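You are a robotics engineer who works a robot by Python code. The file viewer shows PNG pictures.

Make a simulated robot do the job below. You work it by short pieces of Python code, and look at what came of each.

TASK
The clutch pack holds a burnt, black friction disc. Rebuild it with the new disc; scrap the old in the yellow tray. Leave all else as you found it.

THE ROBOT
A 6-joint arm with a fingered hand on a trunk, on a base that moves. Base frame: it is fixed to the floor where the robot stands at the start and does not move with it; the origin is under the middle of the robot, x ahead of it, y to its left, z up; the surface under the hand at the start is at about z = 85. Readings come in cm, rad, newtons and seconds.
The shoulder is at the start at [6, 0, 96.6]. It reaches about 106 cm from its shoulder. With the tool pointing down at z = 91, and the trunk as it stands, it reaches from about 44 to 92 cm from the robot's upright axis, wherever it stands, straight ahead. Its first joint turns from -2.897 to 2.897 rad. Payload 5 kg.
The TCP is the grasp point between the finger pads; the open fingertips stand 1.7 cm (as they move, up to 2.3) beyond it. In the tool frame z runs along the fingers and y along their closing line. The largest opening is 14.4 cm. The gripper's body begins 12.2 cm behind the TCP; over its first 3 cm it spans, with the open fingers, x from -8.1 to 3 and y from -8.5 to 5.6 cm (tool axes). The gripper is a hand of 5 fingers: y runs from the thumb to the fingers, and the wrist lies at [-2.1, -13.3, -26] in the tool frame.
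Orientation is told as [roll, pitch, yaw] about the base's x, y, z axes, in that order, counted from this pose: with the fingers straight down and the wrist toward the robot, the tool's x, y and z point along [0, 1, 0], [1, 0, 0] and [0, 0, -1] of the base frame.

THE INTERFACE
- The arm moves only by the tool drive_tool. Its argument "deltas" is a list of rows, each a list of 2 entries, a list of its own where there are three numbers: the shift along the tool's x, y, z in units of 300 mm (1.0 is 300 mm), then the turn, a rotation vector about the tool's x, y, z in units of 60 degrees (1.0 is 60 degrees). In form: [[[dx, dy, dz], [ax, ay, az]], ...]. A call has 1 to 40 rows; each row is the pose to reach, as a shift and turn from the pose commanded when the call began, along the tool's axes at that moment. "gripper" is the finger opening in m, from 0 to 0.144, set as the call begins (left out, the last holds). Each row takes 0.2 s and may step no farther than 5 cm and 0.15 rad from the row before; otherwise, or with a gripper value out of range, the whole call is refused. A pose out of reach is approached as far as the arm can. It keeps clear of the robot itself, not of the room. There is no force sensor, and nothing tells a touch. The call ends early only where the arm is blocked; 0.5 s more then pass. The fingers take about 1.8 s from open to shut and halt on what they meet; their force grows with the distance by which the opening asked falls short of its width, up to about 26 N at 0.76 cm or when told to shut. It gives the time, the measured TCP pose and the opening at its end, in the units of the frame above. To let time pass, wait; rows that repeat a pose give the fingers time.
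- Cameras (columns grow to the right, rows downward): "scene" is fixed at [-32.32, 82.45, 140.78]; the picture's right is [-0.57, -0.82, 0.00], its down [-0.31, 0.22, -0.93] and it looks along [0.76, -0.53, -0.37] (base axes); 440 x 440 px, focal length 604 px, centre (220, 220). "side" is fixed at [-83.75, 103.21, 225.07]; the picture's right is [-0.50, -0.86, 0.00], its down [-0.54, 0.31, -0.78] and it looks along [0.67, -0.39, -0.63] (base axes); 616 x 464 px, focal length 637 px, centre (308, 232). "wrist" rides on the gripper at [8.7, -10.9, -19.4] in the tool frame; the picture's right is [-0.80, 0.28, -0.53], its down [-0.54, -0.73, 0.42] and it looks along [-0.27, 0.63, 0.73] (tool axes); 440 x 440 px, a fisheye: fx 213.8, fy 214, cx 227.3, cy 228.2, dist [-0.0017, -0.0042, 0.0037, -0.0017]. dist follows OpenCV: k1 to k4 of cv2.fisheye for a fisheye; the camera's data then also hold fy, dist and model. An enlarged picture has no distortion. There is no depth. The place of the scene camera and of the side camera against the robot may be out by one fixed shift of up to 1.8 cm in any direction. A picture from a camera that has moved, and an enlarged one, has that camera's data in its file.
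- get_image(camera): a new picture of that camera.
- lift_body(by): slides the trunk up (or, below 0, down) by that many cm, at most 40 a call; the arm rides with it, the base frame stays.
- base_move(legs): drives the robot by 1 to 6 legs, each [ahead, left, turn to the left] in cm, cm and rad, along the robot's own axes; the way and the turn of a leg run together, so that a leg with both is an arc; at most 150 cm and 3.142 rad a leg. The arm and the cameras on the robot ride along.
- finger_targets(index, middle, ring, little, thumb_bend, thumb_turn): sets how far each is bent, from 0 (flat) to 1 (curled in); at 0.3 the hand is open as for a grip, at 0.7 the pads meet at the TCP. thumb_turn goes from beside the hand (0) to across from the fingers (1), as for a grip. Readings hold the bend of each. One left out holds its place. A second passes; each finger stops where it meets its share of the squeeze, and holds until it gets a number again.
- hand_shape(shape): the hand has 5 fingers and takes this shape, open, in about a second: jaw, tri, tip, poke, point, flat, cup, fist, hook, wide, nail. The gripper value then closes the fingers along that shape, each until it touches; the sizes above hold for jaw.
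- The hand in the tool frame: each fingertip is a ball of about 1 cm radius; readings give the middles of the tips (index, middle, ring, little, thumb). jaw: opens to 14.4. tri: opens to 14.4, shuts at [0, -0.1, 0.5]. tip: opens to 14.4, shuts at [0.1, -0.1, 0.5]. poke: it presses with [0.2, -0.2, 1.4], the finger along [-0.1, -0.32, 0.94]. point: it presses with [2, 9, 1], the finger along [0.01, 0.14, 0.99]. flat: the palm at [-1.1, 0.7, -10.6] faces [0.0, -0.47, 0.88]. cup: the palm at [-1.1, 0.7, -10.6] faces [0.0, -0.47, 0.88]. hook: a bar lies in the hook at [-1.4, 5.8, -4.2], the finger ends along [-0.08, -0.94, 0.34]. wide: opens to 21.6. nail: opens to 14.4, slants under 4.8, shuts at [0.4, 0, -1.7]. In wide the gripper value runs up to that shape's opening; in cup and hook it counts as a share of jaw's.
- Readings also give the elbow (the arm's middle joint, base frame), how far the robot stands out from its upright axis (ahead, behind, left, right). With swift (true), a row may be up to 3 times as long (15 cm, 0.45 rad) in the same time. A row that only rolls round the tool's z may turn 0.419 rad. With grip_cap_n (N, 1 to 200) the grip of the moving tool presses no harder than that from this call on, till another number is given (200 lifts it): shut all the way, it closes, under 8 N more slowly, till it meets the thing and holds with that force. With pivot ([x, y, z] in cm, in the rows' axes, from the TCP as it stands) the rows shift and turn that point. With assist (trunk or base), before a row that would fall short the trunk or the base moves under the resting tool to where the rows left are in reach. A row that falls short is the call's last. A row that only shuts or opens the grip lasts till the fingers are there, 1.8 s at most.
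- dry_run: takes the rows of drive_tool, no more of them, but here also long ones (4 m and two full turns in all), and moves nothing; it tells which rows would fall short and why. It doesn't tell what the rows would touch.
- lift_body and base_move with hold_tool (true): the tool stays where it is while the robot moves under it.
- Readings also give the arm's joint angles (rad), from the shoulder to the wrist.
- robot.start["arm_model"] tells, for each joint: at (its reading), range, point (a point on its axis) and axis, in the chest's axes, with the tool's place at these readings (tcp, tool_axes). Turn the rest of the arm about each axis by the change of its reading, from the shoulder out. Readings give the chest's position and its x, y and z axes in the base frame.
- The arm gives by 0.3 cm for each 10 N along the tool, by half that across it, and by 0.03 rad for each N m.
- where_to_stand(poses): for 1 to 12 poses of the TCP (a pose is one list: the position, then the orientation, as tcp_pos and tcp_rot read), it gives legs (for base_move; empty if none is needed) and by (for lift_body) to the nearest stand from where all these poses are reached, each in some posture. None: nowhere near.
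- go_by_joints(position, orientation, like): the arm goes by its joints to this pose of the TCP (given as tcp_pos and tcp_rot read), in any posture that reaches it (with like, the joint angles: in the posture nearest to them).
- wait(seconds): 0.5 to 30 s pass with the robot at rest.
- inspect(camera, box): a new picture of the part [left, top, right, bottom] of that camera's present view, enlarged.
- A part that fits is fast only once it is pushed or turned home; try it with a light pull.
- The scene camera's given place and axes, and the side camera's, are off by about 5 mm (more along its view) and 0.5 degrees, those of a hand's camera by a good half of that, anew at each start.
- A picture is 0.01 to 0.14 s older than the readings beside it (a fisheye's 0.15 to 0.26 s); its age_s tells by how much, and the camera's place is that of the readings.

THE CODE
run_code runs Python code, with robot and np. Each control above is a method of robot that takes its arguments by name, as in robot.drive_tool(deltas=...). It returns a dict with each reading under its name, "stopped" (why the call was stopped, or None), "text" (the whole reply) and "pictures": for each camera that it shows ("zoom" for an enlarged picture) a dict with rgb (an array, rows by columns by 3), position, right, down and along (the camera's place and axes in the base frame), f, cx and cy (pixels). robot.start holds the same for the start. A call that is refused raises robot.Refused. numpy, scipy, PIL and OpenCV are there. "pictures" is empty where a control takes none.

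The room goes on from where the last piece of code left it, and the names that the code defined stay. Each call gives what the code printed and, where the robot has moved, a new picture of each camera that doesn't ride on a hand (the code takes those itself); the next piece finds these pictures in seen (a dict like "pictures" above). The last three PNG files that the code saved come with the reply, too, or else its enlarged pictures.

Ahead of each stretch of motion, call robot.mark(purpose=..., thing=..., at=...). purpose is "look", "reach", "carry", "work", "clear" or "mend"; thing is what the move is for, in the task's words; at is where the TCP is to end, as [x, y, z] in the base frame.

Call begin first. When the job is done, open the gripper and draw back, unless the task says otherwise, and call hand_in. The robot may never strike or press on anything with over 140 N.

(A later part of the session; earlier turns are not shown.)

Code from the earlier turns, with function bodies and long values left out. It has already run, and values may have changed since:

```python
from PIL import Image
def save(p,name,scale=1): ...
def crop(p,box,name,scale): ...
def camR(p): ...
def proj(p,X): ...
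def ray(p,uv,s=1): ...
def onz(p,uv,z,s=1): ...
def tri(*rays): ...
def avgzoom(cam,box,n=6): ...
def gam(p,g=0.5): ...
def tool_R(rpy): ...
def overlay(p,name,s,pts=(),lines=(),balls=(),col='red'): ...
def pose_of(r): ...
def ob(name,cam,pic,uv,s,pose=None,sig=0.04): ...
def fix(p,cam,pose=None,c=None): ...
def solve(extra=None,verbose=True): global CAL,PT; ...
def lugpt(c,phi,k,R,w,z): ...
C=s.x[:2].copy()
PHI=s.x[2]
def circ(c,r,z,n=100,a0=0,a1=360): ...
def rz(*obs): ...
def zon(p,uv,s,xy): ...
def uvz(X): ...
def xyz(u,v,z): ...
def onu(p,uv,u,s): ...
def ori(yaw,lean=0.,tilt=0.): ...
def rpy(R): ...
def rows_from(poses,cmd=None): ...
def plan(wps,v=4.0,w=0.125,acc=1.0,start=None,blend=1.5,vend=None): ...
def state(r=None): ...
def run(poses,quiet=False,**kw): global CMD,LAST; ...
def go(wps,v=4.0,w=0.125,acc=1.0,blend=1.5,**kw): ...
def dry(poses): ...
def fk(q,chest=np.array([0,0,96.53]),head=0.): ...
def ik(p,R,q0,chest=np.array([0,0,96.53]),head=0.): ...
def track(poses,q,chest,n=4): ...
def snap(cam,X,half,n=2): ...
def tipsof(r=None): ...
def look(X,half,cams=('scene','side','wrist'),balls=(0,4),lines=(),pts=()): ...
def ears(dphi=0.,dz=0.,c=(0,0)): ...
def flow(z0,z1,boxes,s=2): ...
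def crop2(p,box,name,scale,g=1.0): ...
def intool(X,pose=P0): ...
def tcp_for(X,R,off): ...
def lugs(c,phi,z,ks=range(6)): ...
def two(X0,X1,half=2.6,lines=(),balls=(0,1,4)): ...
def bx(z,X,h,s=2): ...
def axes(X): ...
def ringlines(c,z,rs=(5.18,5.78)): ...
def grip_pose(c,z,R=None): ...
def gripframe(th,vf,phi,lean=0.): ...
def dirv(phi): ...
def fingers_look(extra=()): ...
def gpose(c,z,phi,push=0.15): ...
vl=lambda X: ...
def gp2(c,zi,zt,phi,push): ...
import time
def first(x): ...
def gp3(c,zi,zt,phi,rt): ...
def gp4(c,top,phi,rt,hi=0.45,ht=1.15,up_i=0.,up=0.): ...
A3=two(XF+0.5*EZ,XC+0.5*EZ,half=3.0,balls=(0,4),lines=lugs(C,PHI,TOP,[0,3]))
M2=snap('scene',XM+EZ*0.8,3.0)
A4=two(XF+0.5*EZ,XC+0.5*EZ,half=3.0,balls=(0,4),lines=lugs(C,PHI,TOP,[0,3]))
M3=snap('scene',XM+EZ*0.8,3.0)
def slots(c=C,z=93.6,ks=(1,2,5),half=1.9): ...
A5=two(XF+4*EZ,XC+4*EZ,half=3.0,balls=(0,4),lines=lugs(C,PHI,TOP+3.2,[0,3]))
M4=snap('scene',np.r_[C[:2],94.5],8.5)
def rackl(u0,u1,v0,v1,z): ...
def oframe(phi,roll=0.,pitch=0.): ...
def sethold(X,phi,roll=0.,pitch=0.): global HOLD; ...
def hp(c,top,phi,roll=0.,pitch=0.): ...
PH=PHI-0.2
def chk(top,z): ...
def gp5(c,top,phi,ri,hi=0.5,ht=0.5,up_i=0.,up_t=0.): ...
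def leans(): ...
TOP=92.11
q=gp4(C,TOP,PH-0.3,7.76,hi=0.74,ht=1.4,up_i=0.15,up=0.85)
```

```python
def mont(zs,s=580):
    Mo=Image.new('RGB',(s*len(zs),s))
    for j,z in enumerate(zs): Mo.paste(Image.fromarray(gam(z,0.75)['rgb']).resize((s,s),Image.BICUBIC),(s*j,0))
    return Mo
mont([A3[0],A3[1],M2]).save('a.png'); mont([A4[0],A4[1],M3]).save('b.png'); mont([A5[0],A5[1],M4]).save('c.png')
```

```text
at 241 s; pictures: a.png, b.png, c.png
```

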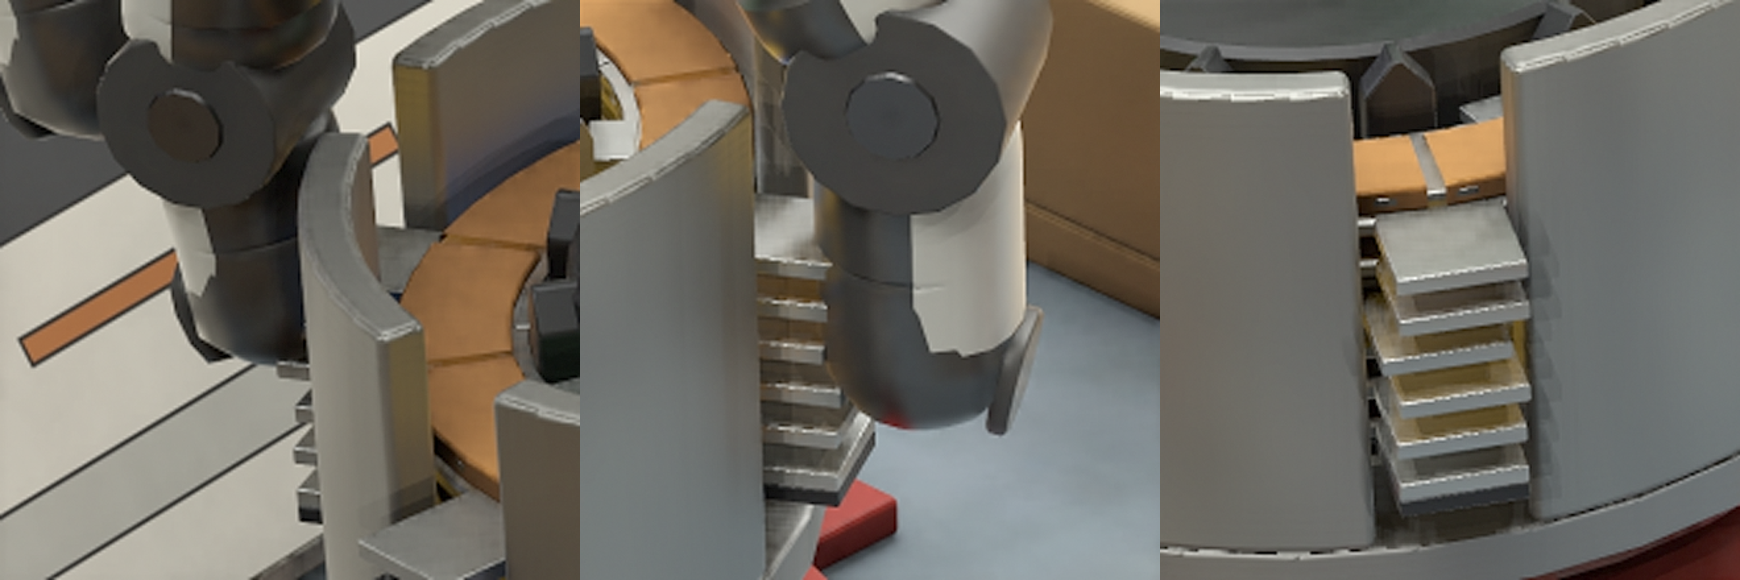

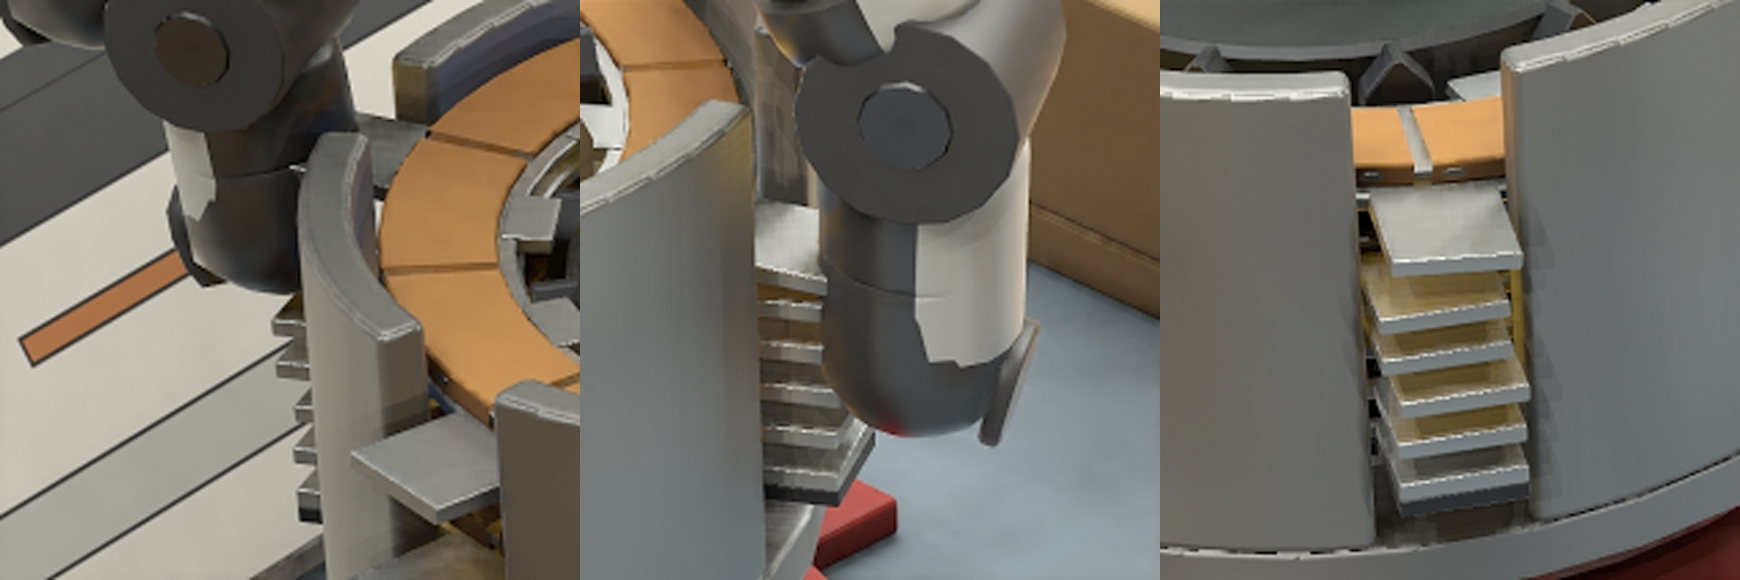

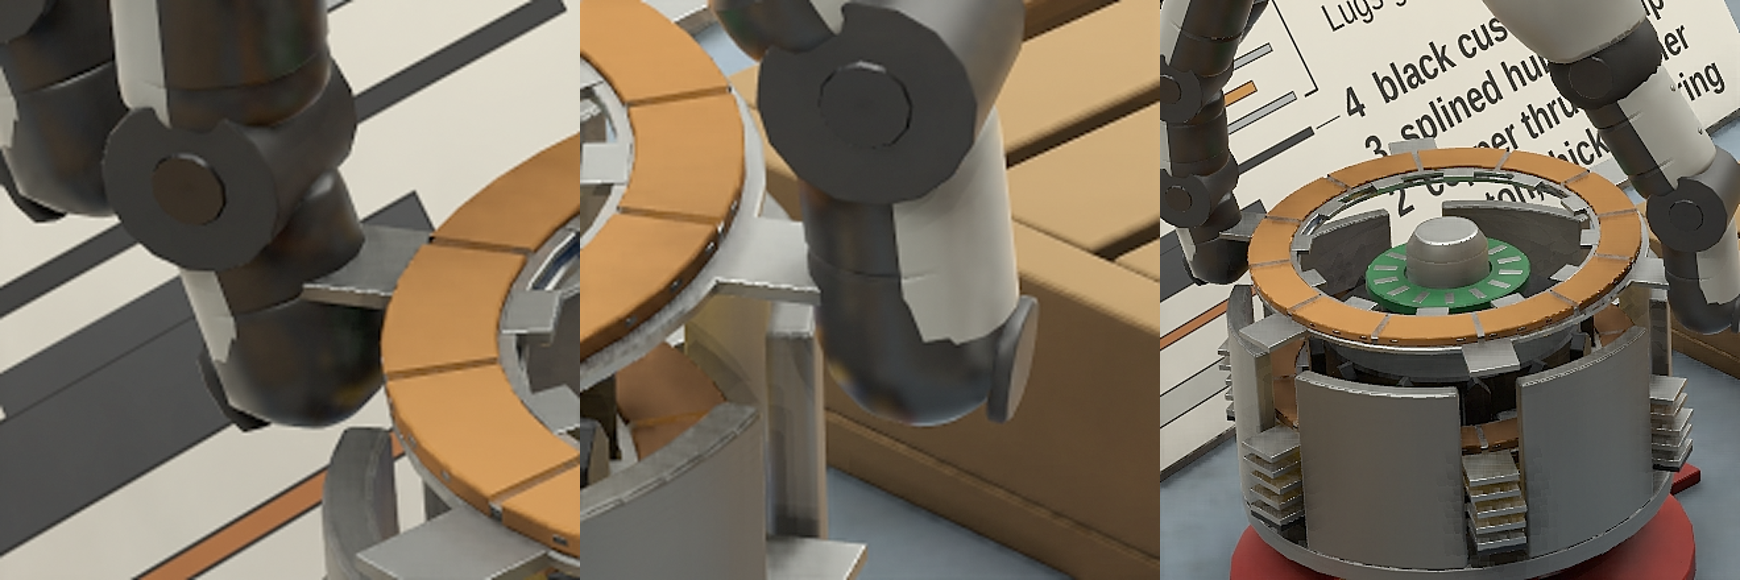

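```python
q=gp4(C,TOP,PH-0.1,7.76,hi=0.74,ht=1.55,up_i=0.8)
robot.mark(purpose='mend',thing='steel plate with friction disc',at=q[0].tolist())
go([q],v=0.45,w=0.035,acc=0.3)
LAST=robot.finger_targets(index=0.425); state()
snap('scene',np.r_[C,93],3,n=1); time.sleep(1)
chk(TOP,92.5)
```

```text
t 242.4 tcp uvz [ 1.83  0.47 92.09] err [-0.09 -0.1  -0.38] rot err deg [-0.29  0.37  0.07] w 13.45 stopped None
 tips uvz [[6.3, 3.61, 92.43], [10.74, 3.1, 93.77], [11.66, 1.02, 94.36], [11.99, -1.29, 96.86], [-6.54, -3.67, 90.81]]
 tool [[0.82, 5.37, 0.63], [-1.61, 9.3, -0.04], [-3.88, 9.31, -0.65], [-6.07, 9.03, -3.26], [0.02, -9.42, -0.4]] [0.45, 0.26, 0.25, 0.21, 0.05, 0.97] q [-0.705, 0.098, 0.0, 1.967, -0.11, 0.291, -0.016]
t 243.7 tcp uvz [ 1.8   0.32 91.86] err [-0.05  0.06 -0.15] rot err deg [-0.24  0.01  0.11] w 14.28 stopped None
 tips uvz [[6.98, 3.96, 92.4], [10.72, 2.94, 93.48], [11.64, 0.86, 94.06], [11.98, -1.45, 96.57], [-6.74, -3.91, 90.6]]
 tool [[0.96, 6.26, 0.56], [-1.61, 9.3, -0.04], [-3.88, 9.31, -0.65], [-6.07, 9.03, -3.26], [0.01, -9.6, -0.4]] [0.41, 0.26, 0.25, 0.21, 0.04, 0.97] q [-0.705, 0.099, 0.0, 1.969, -0.113, 0.295, -0.014]
at 244 s; pictures: scene, side, a.png, b.png
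```

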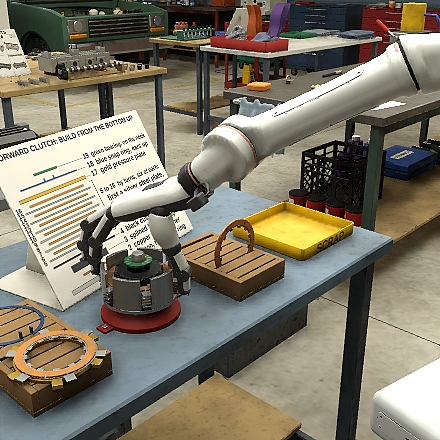

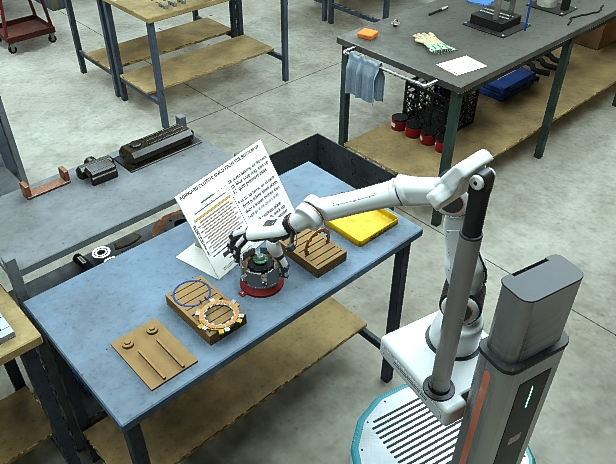

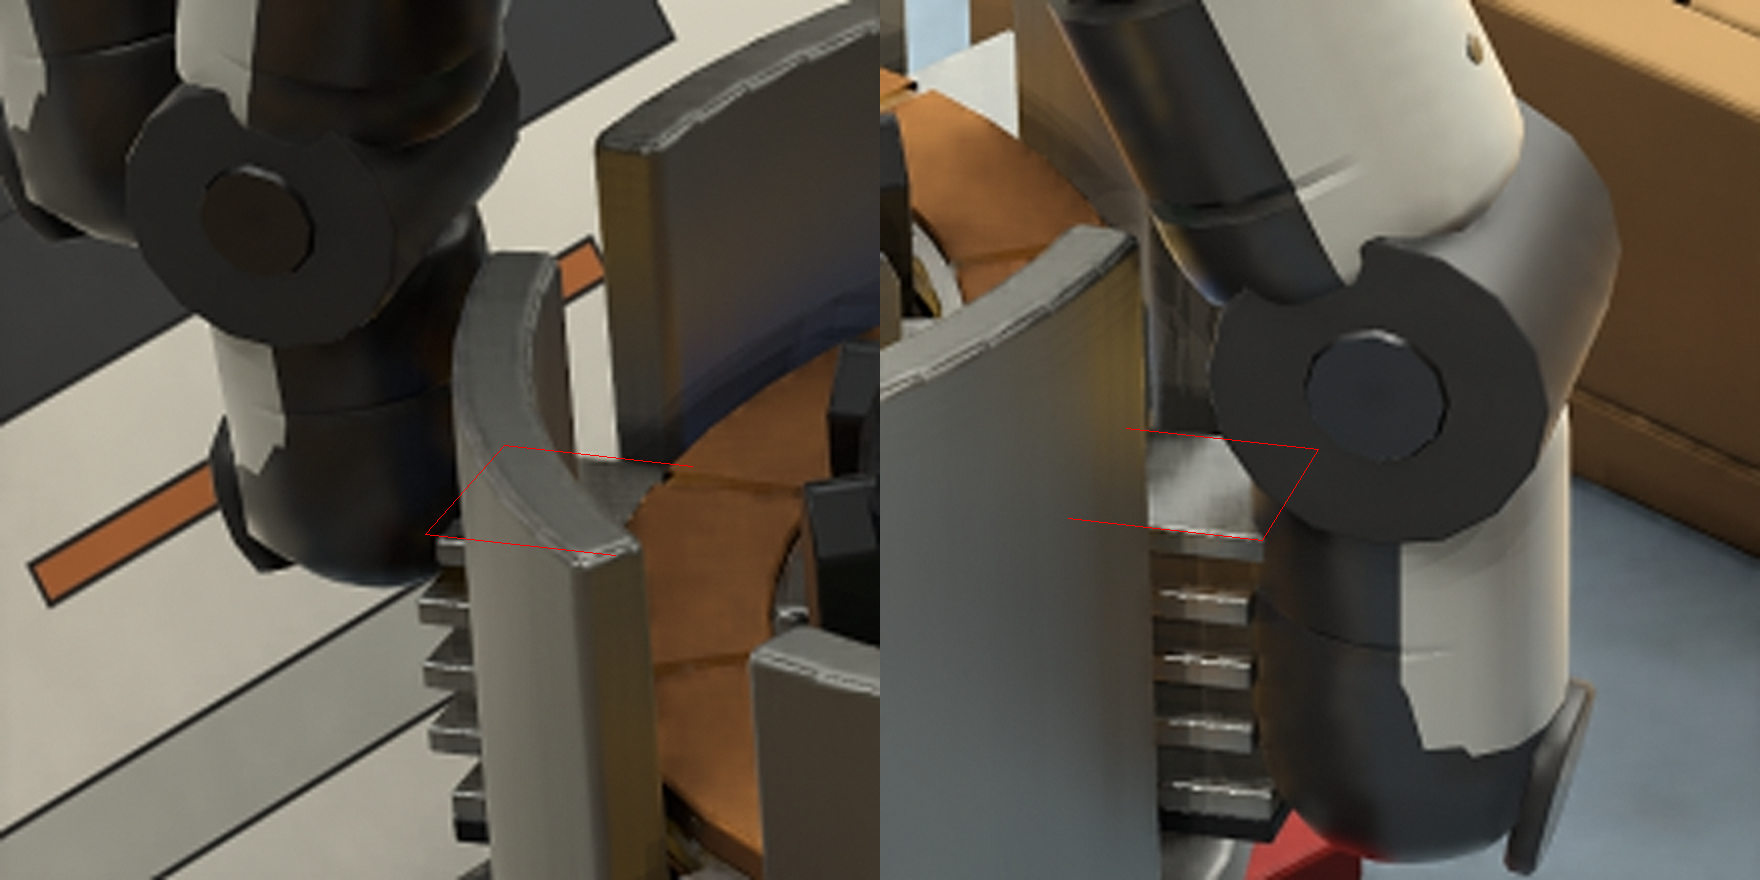

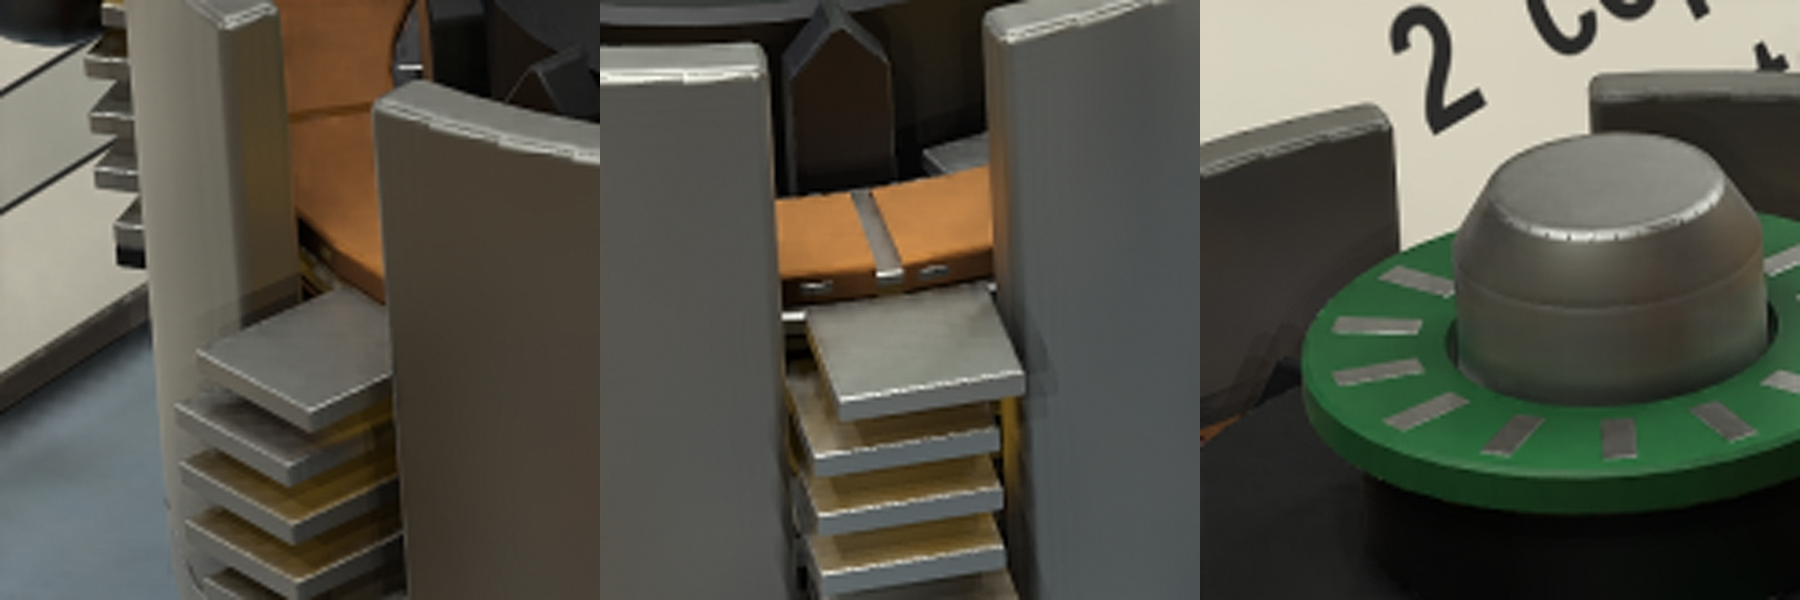

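```python
q=gp4(C,TOP,PH-0.1,7.78,hi=0.72,ht=1.55)
go([q],v=0.45,w=0.035,acc=0.3)
LAST=robot.finger_targets(index=0.46); state()
snap('scene',np.r_[C,93],3,n=1); time.sleep(1)
chk(TOP,92.5)
```

```text
t 244.8 tcp uvz [ 1.64  0.48 91.47] err [ 0.06 -0.13 -0.24] rot err deg [-0.33 -0.1   0.19] w 14.18 stopped None
 tips uvz [[6.75, 4.01, 91.69], [10.63, 3.12, 92.58], [11.58, 1.06, 93.17], [12.04, -1.18, 95.71], [-6.82, -3.71, 90.73]]
 tool [[0.9, 6.13, 0.51], [-1.61, 9.3, -0.04], [-3.88, 9.31, -0.65], [-6.07, 9.03, -3.26], [0.0, -9.46, -0.37]] [0.42, 0.26, 0.25, 0.21, 0.04, 0.98] q [-0.705, 0.127, 0.0, 1.922, -0.134, 0.382, -0.037]
t 245.9 tcp uvz [ 1.88  0.51 92.  ] err [-0.19 -0.17 -0.77] rot err deg [-0.68  0.75  0.19] w 13.63 stopped None
 tips uvz [[6.32, 3.74, 92.13], [10.85, 3.15, 93.26], [11.8, 1.08, 93.85], [12.22, -1.17, 96.38], [-6.78, -3.83, 91.19]]
 tool [[0.92, 5.38, 0.6], [-1.61, 9.3, -0.04], [-3.88, 9.31, -0.65], [-6.07, 9.03, -3.26], [-0.05, -9.71, -0.48]] [0.46, 0.26, 0.25, 0.21, 0.01, 0.97] q [-0.707, 0.12, 0.0, 1.922, -0.131, 0.372, -0.033]
at 248 s; pictures: scene, side, a.png, b.png
```

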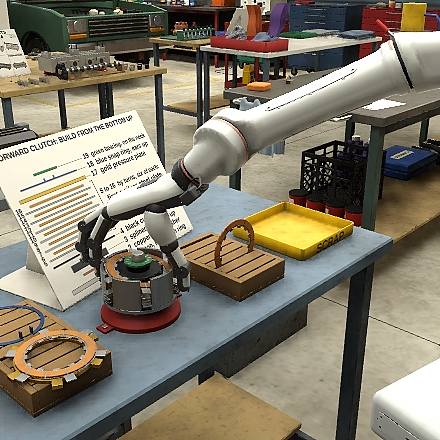

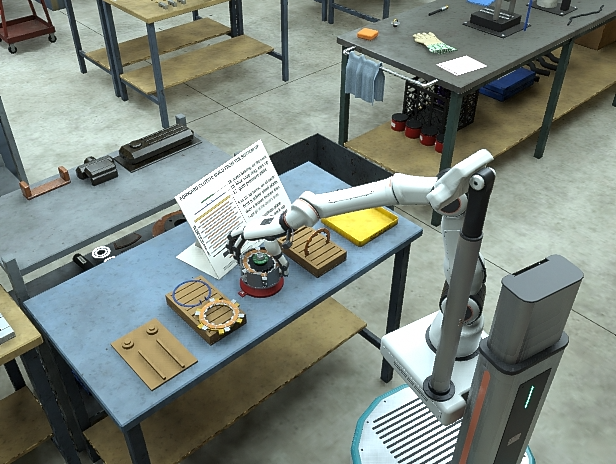

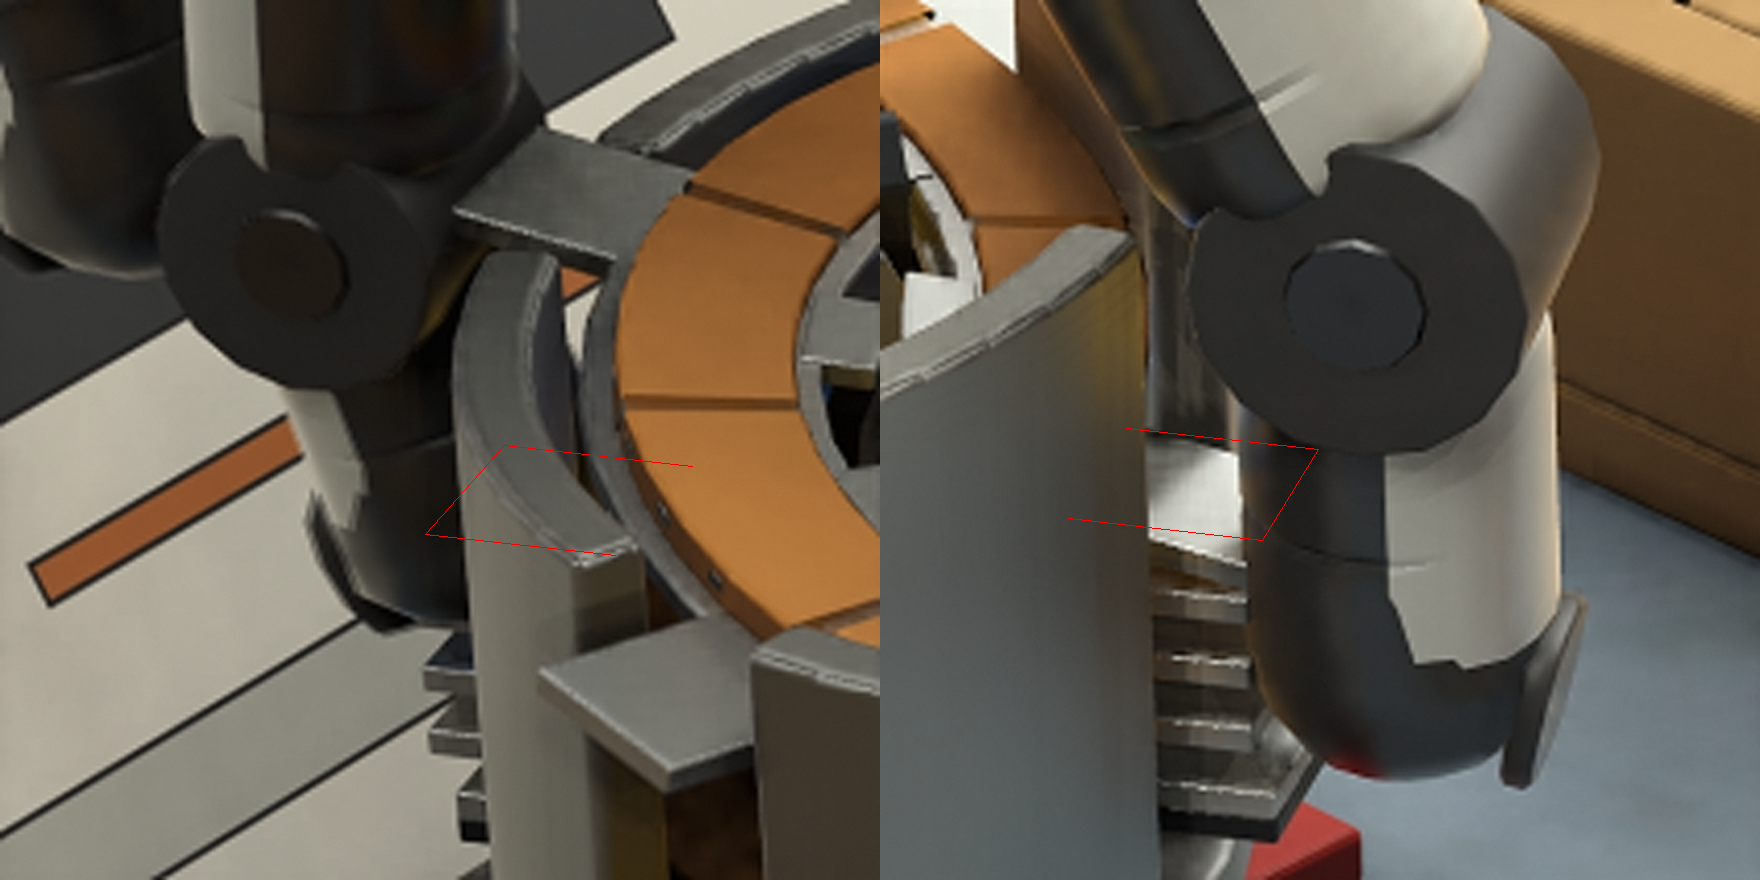

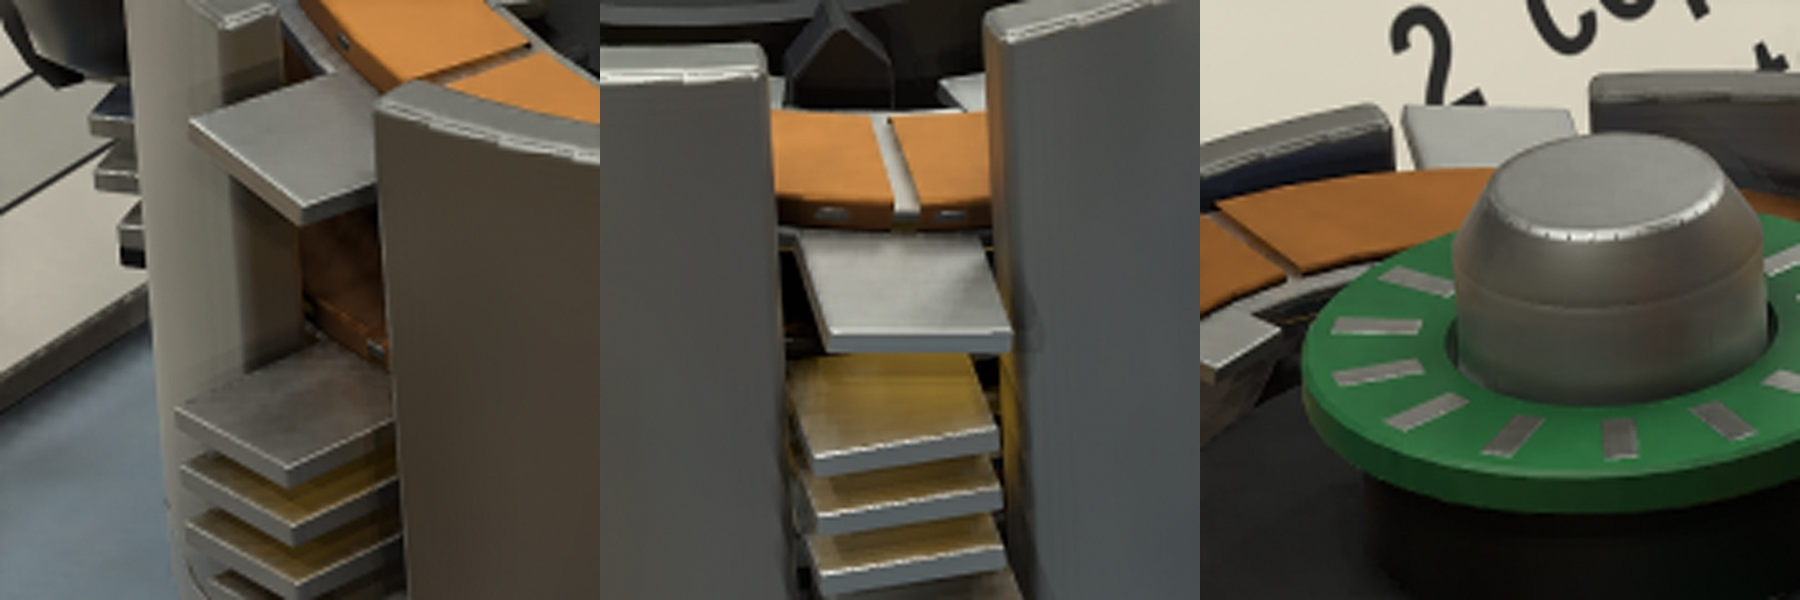

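```python
X=np.r_[C[:2],93.6]+7.3*dirv(PHI)
z=snap('side',X,3.2); save(gam(z,0.6),'a.png',1.6)
z=snap('wrist',X,4.0); save(gam(z,0.6),'b.png',2)
z=snap('scene',np.r_[C[:2],93.0],8.5); save(gam(z,0.7),'c.png',2)
```

```text
at 248 s; pictures: a.png, b.png, c.png
```

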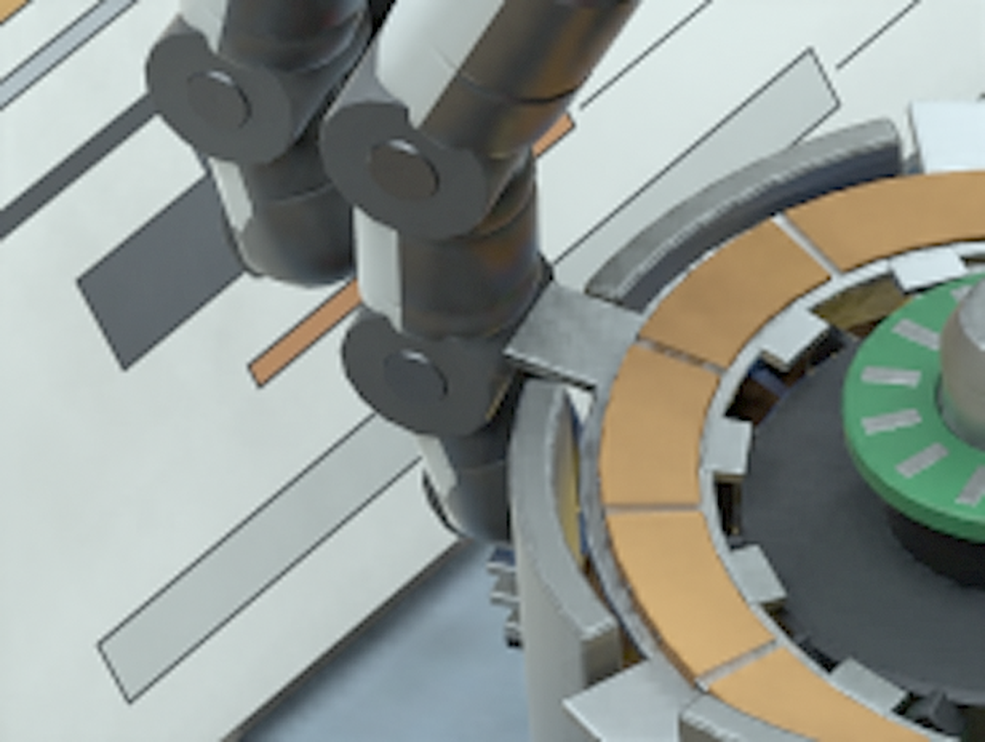

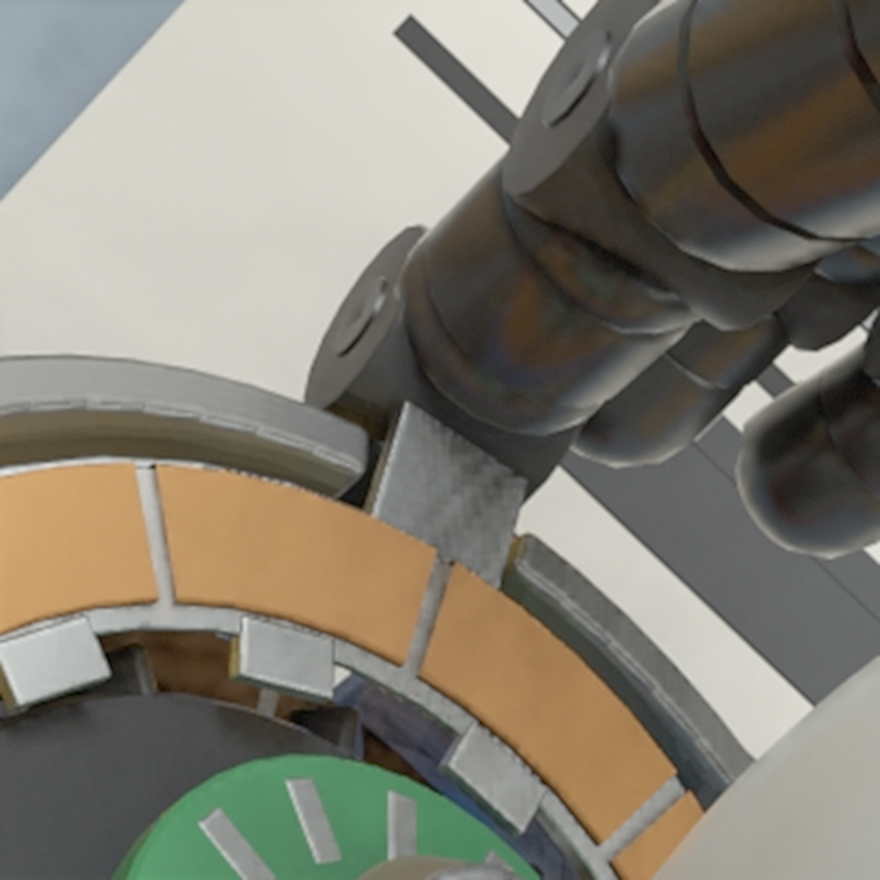

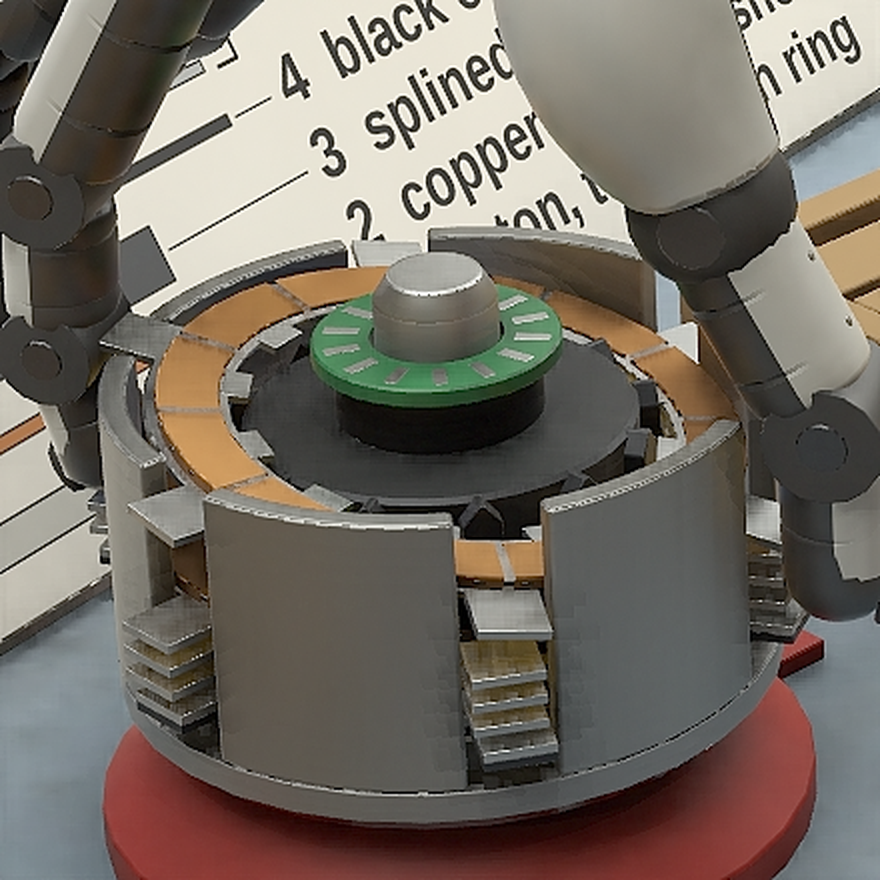

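```python
q=gp4(C,TOP,PH-0.1,7.78,hi=0.72,ht=1.55,up_i=0.8)
go([q],v=0.45,w=0.035,acc=0.3)
LAST=robot.finger_targets(index=0.452); state()
snap('scene',np.r_[C,93],3,n=1); time.sleep(1)
chk(TOP,92.5)
```

```text
t 249.2 tcp uvz [ 1.88  0.47 91.96] err [-0.16 -0.11 -0.24] rot err deg [ 0.15 -0.13  0.21] w 13.47 stopped None
 tips uvz [[6.24, 3.61, 92.27], [10.81, 3.09, 93.56], [11.73, 1.01, 94.15], [12.07, -1.28, 96.66], [-6.63, -3.72, 90.78]]
 tool [[0.88, 5.28, 0.59], [-1.61, 9.3, -0.04], [-3.88, 9.31, -0.65], [-6.07, 9.03, -3.26], [0.02, -9.55, -0.43]] [0.46, 0.26, 0.25, 0.21, 0.03, 0.97] q [-0.707, 0.101, 0.0, 1.96, -0.131, 0.304, 0.0]
t 250.5 tcp uvz [ 1.9   0.47 91.95] err [-0.18 -0.1  -0.23] rot err deg [ 0.13 -0.21  0.09] w 13.49 stopped None
 tips uvz [[6.27, 3.68, 92.35], [10.82, 3.1, 93.53], [11.76, 1.03, 94.12], [12.1, -1.26, 96.64], [-6.58, -3.8, 90.83]]
 tool [[0.93, 5.33, 0.5], [-1.61, 9.3, -0.04], [-3.88, 9.31, -0.65], [-6.07, 9.03, -3.26], [-0.04, -9.55, -0.48]] [0.46, 0.26, 0.25, 0.21, 0.0, 0.97] q [-0.707, 0.103, 0.0, 1.96, -0.131, 0.304, 0.0]
at 250 s; pictures: scene, side, a.png, b.png
```

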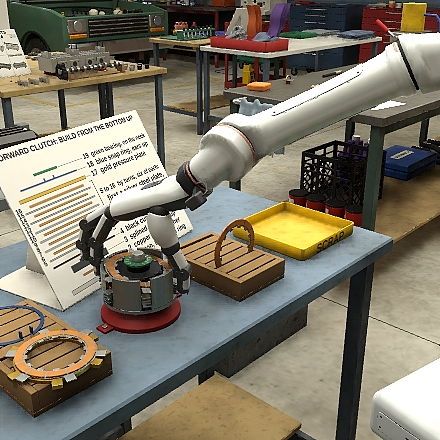

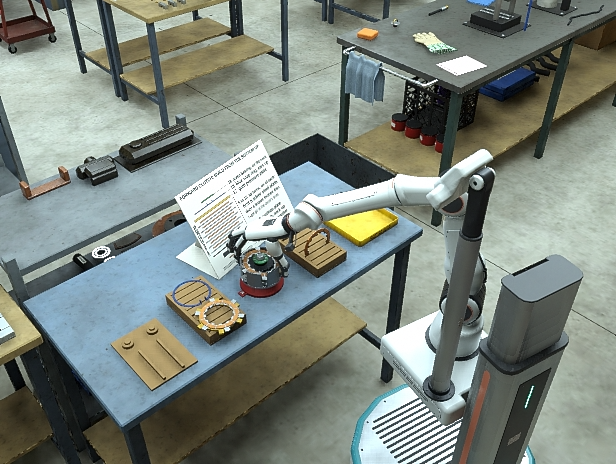

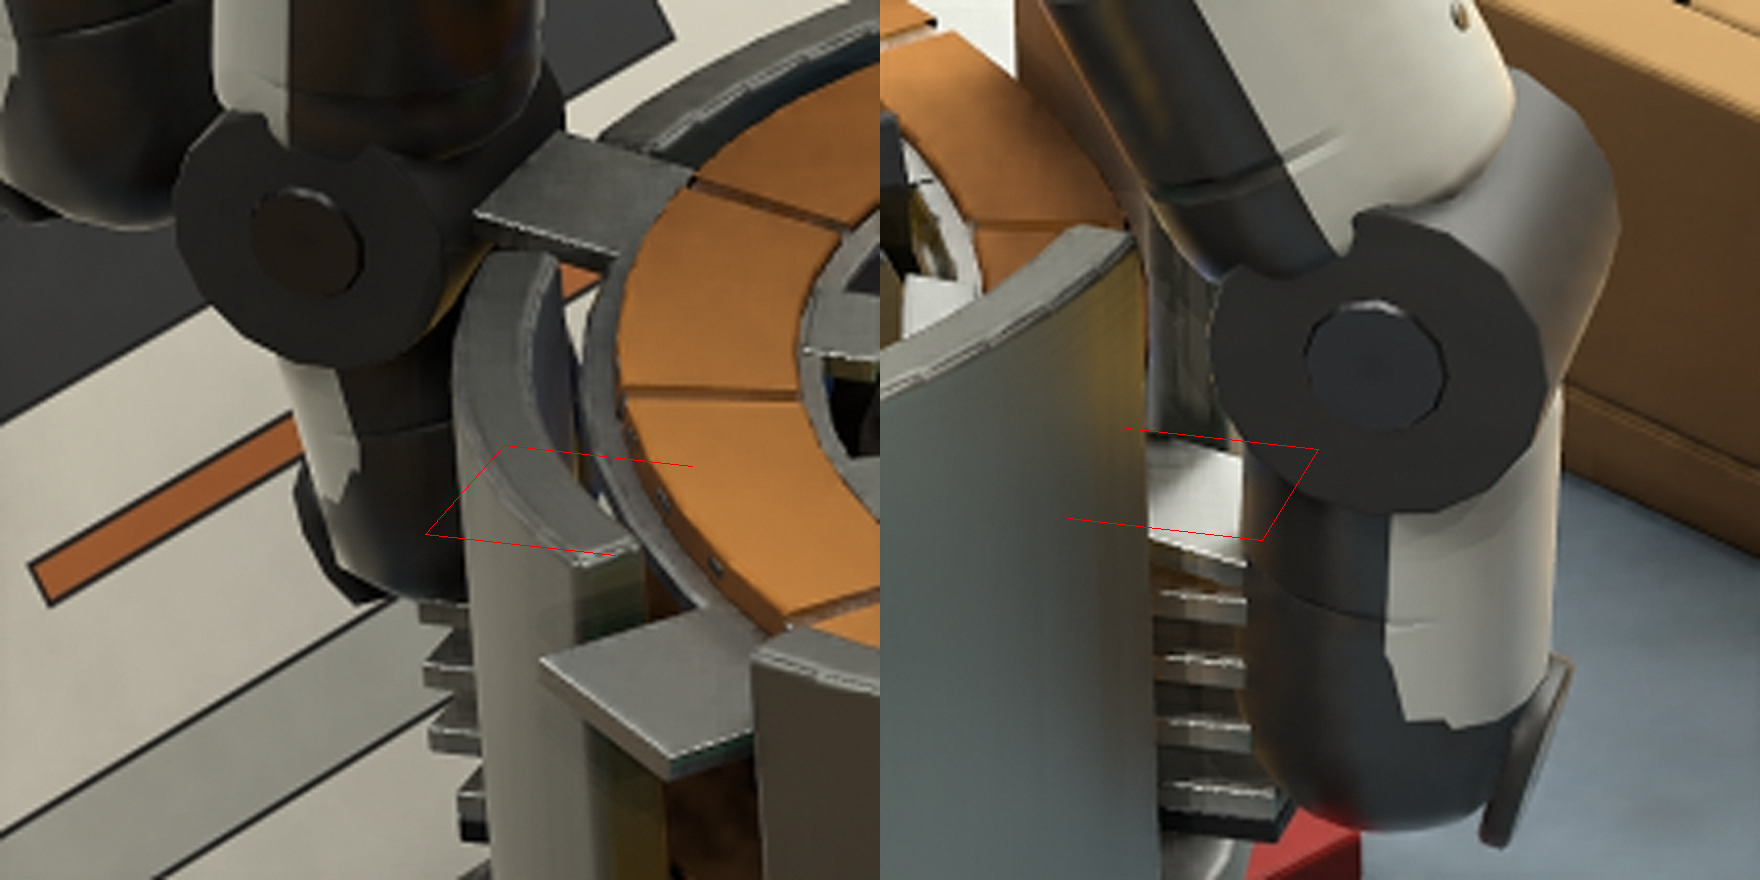

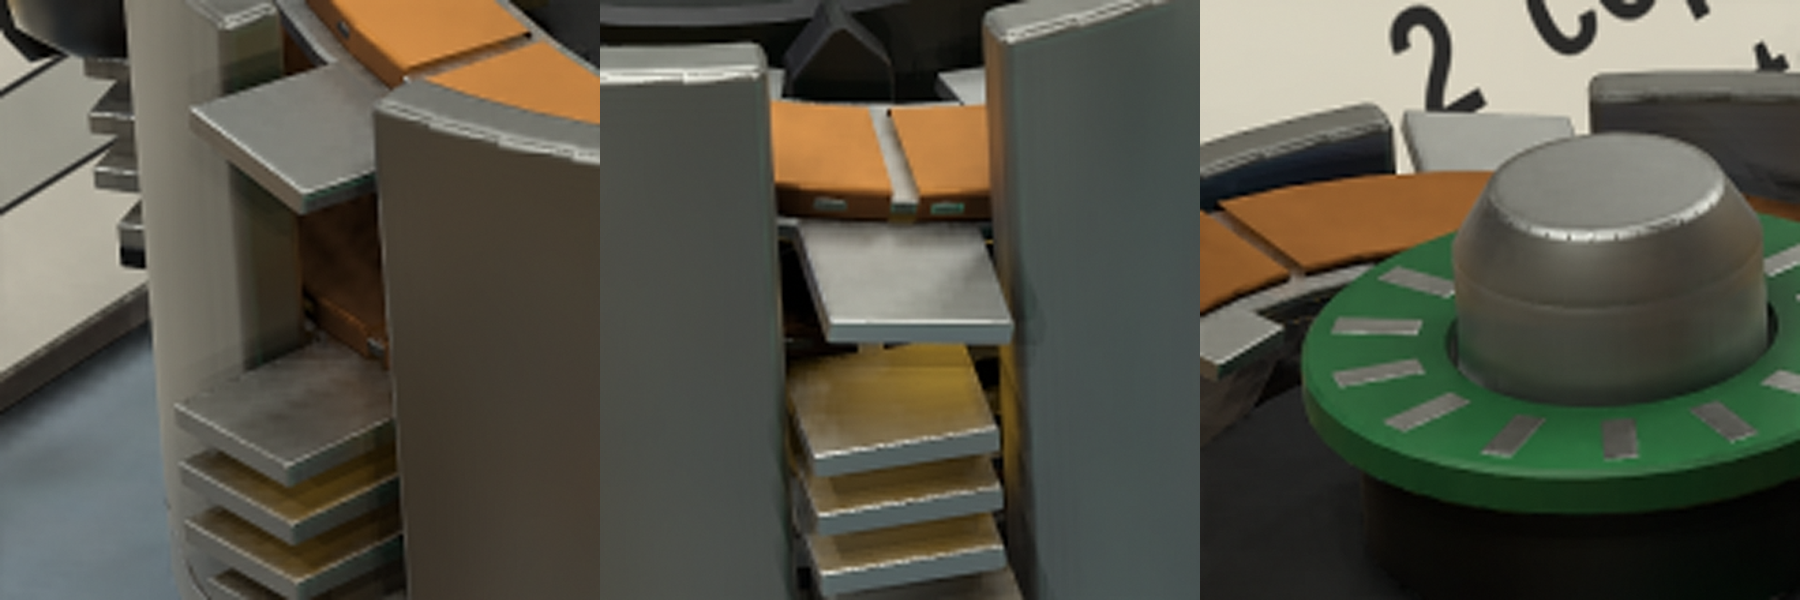

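```python
LAST=robot.finger_targets(index=0.436); state()
snap('scene',np.r_[C,93],3,n=1); time.sleep(1)
chk(TOP,92.5)
```

```text
t 251.8 tcp uvz [ 1.86  0.45 92.  ] err [-0.13 -0.08 -0.28] rot err deg [ 0.05 -0.05  0.15] w 13.86 stopped None
 tips uvz [[6.48, 3.81, 92.48], [10.78, 3.07, 93.61], [11.7, 0.99, 94.2], [12.04, -1.3, 96.71], [-6.75, -3.83, 90.87]]
 tool [[0.96, 5.64, 0.49], [-1.61, 9.3, -0.04], [-3.88, 9.31, -0.65], [-6.07, 9.03, -3.26], [-0.01, -9.66, -0.52]] [0.44, 0.26, 0.25, 0.21, 0.0, 0.97] q [-0.707, 0.099, 0.0, 1.963, -0.131, 0.298, 0.002]
at 252 s; pictures: scene, side, a.png, b.png
```

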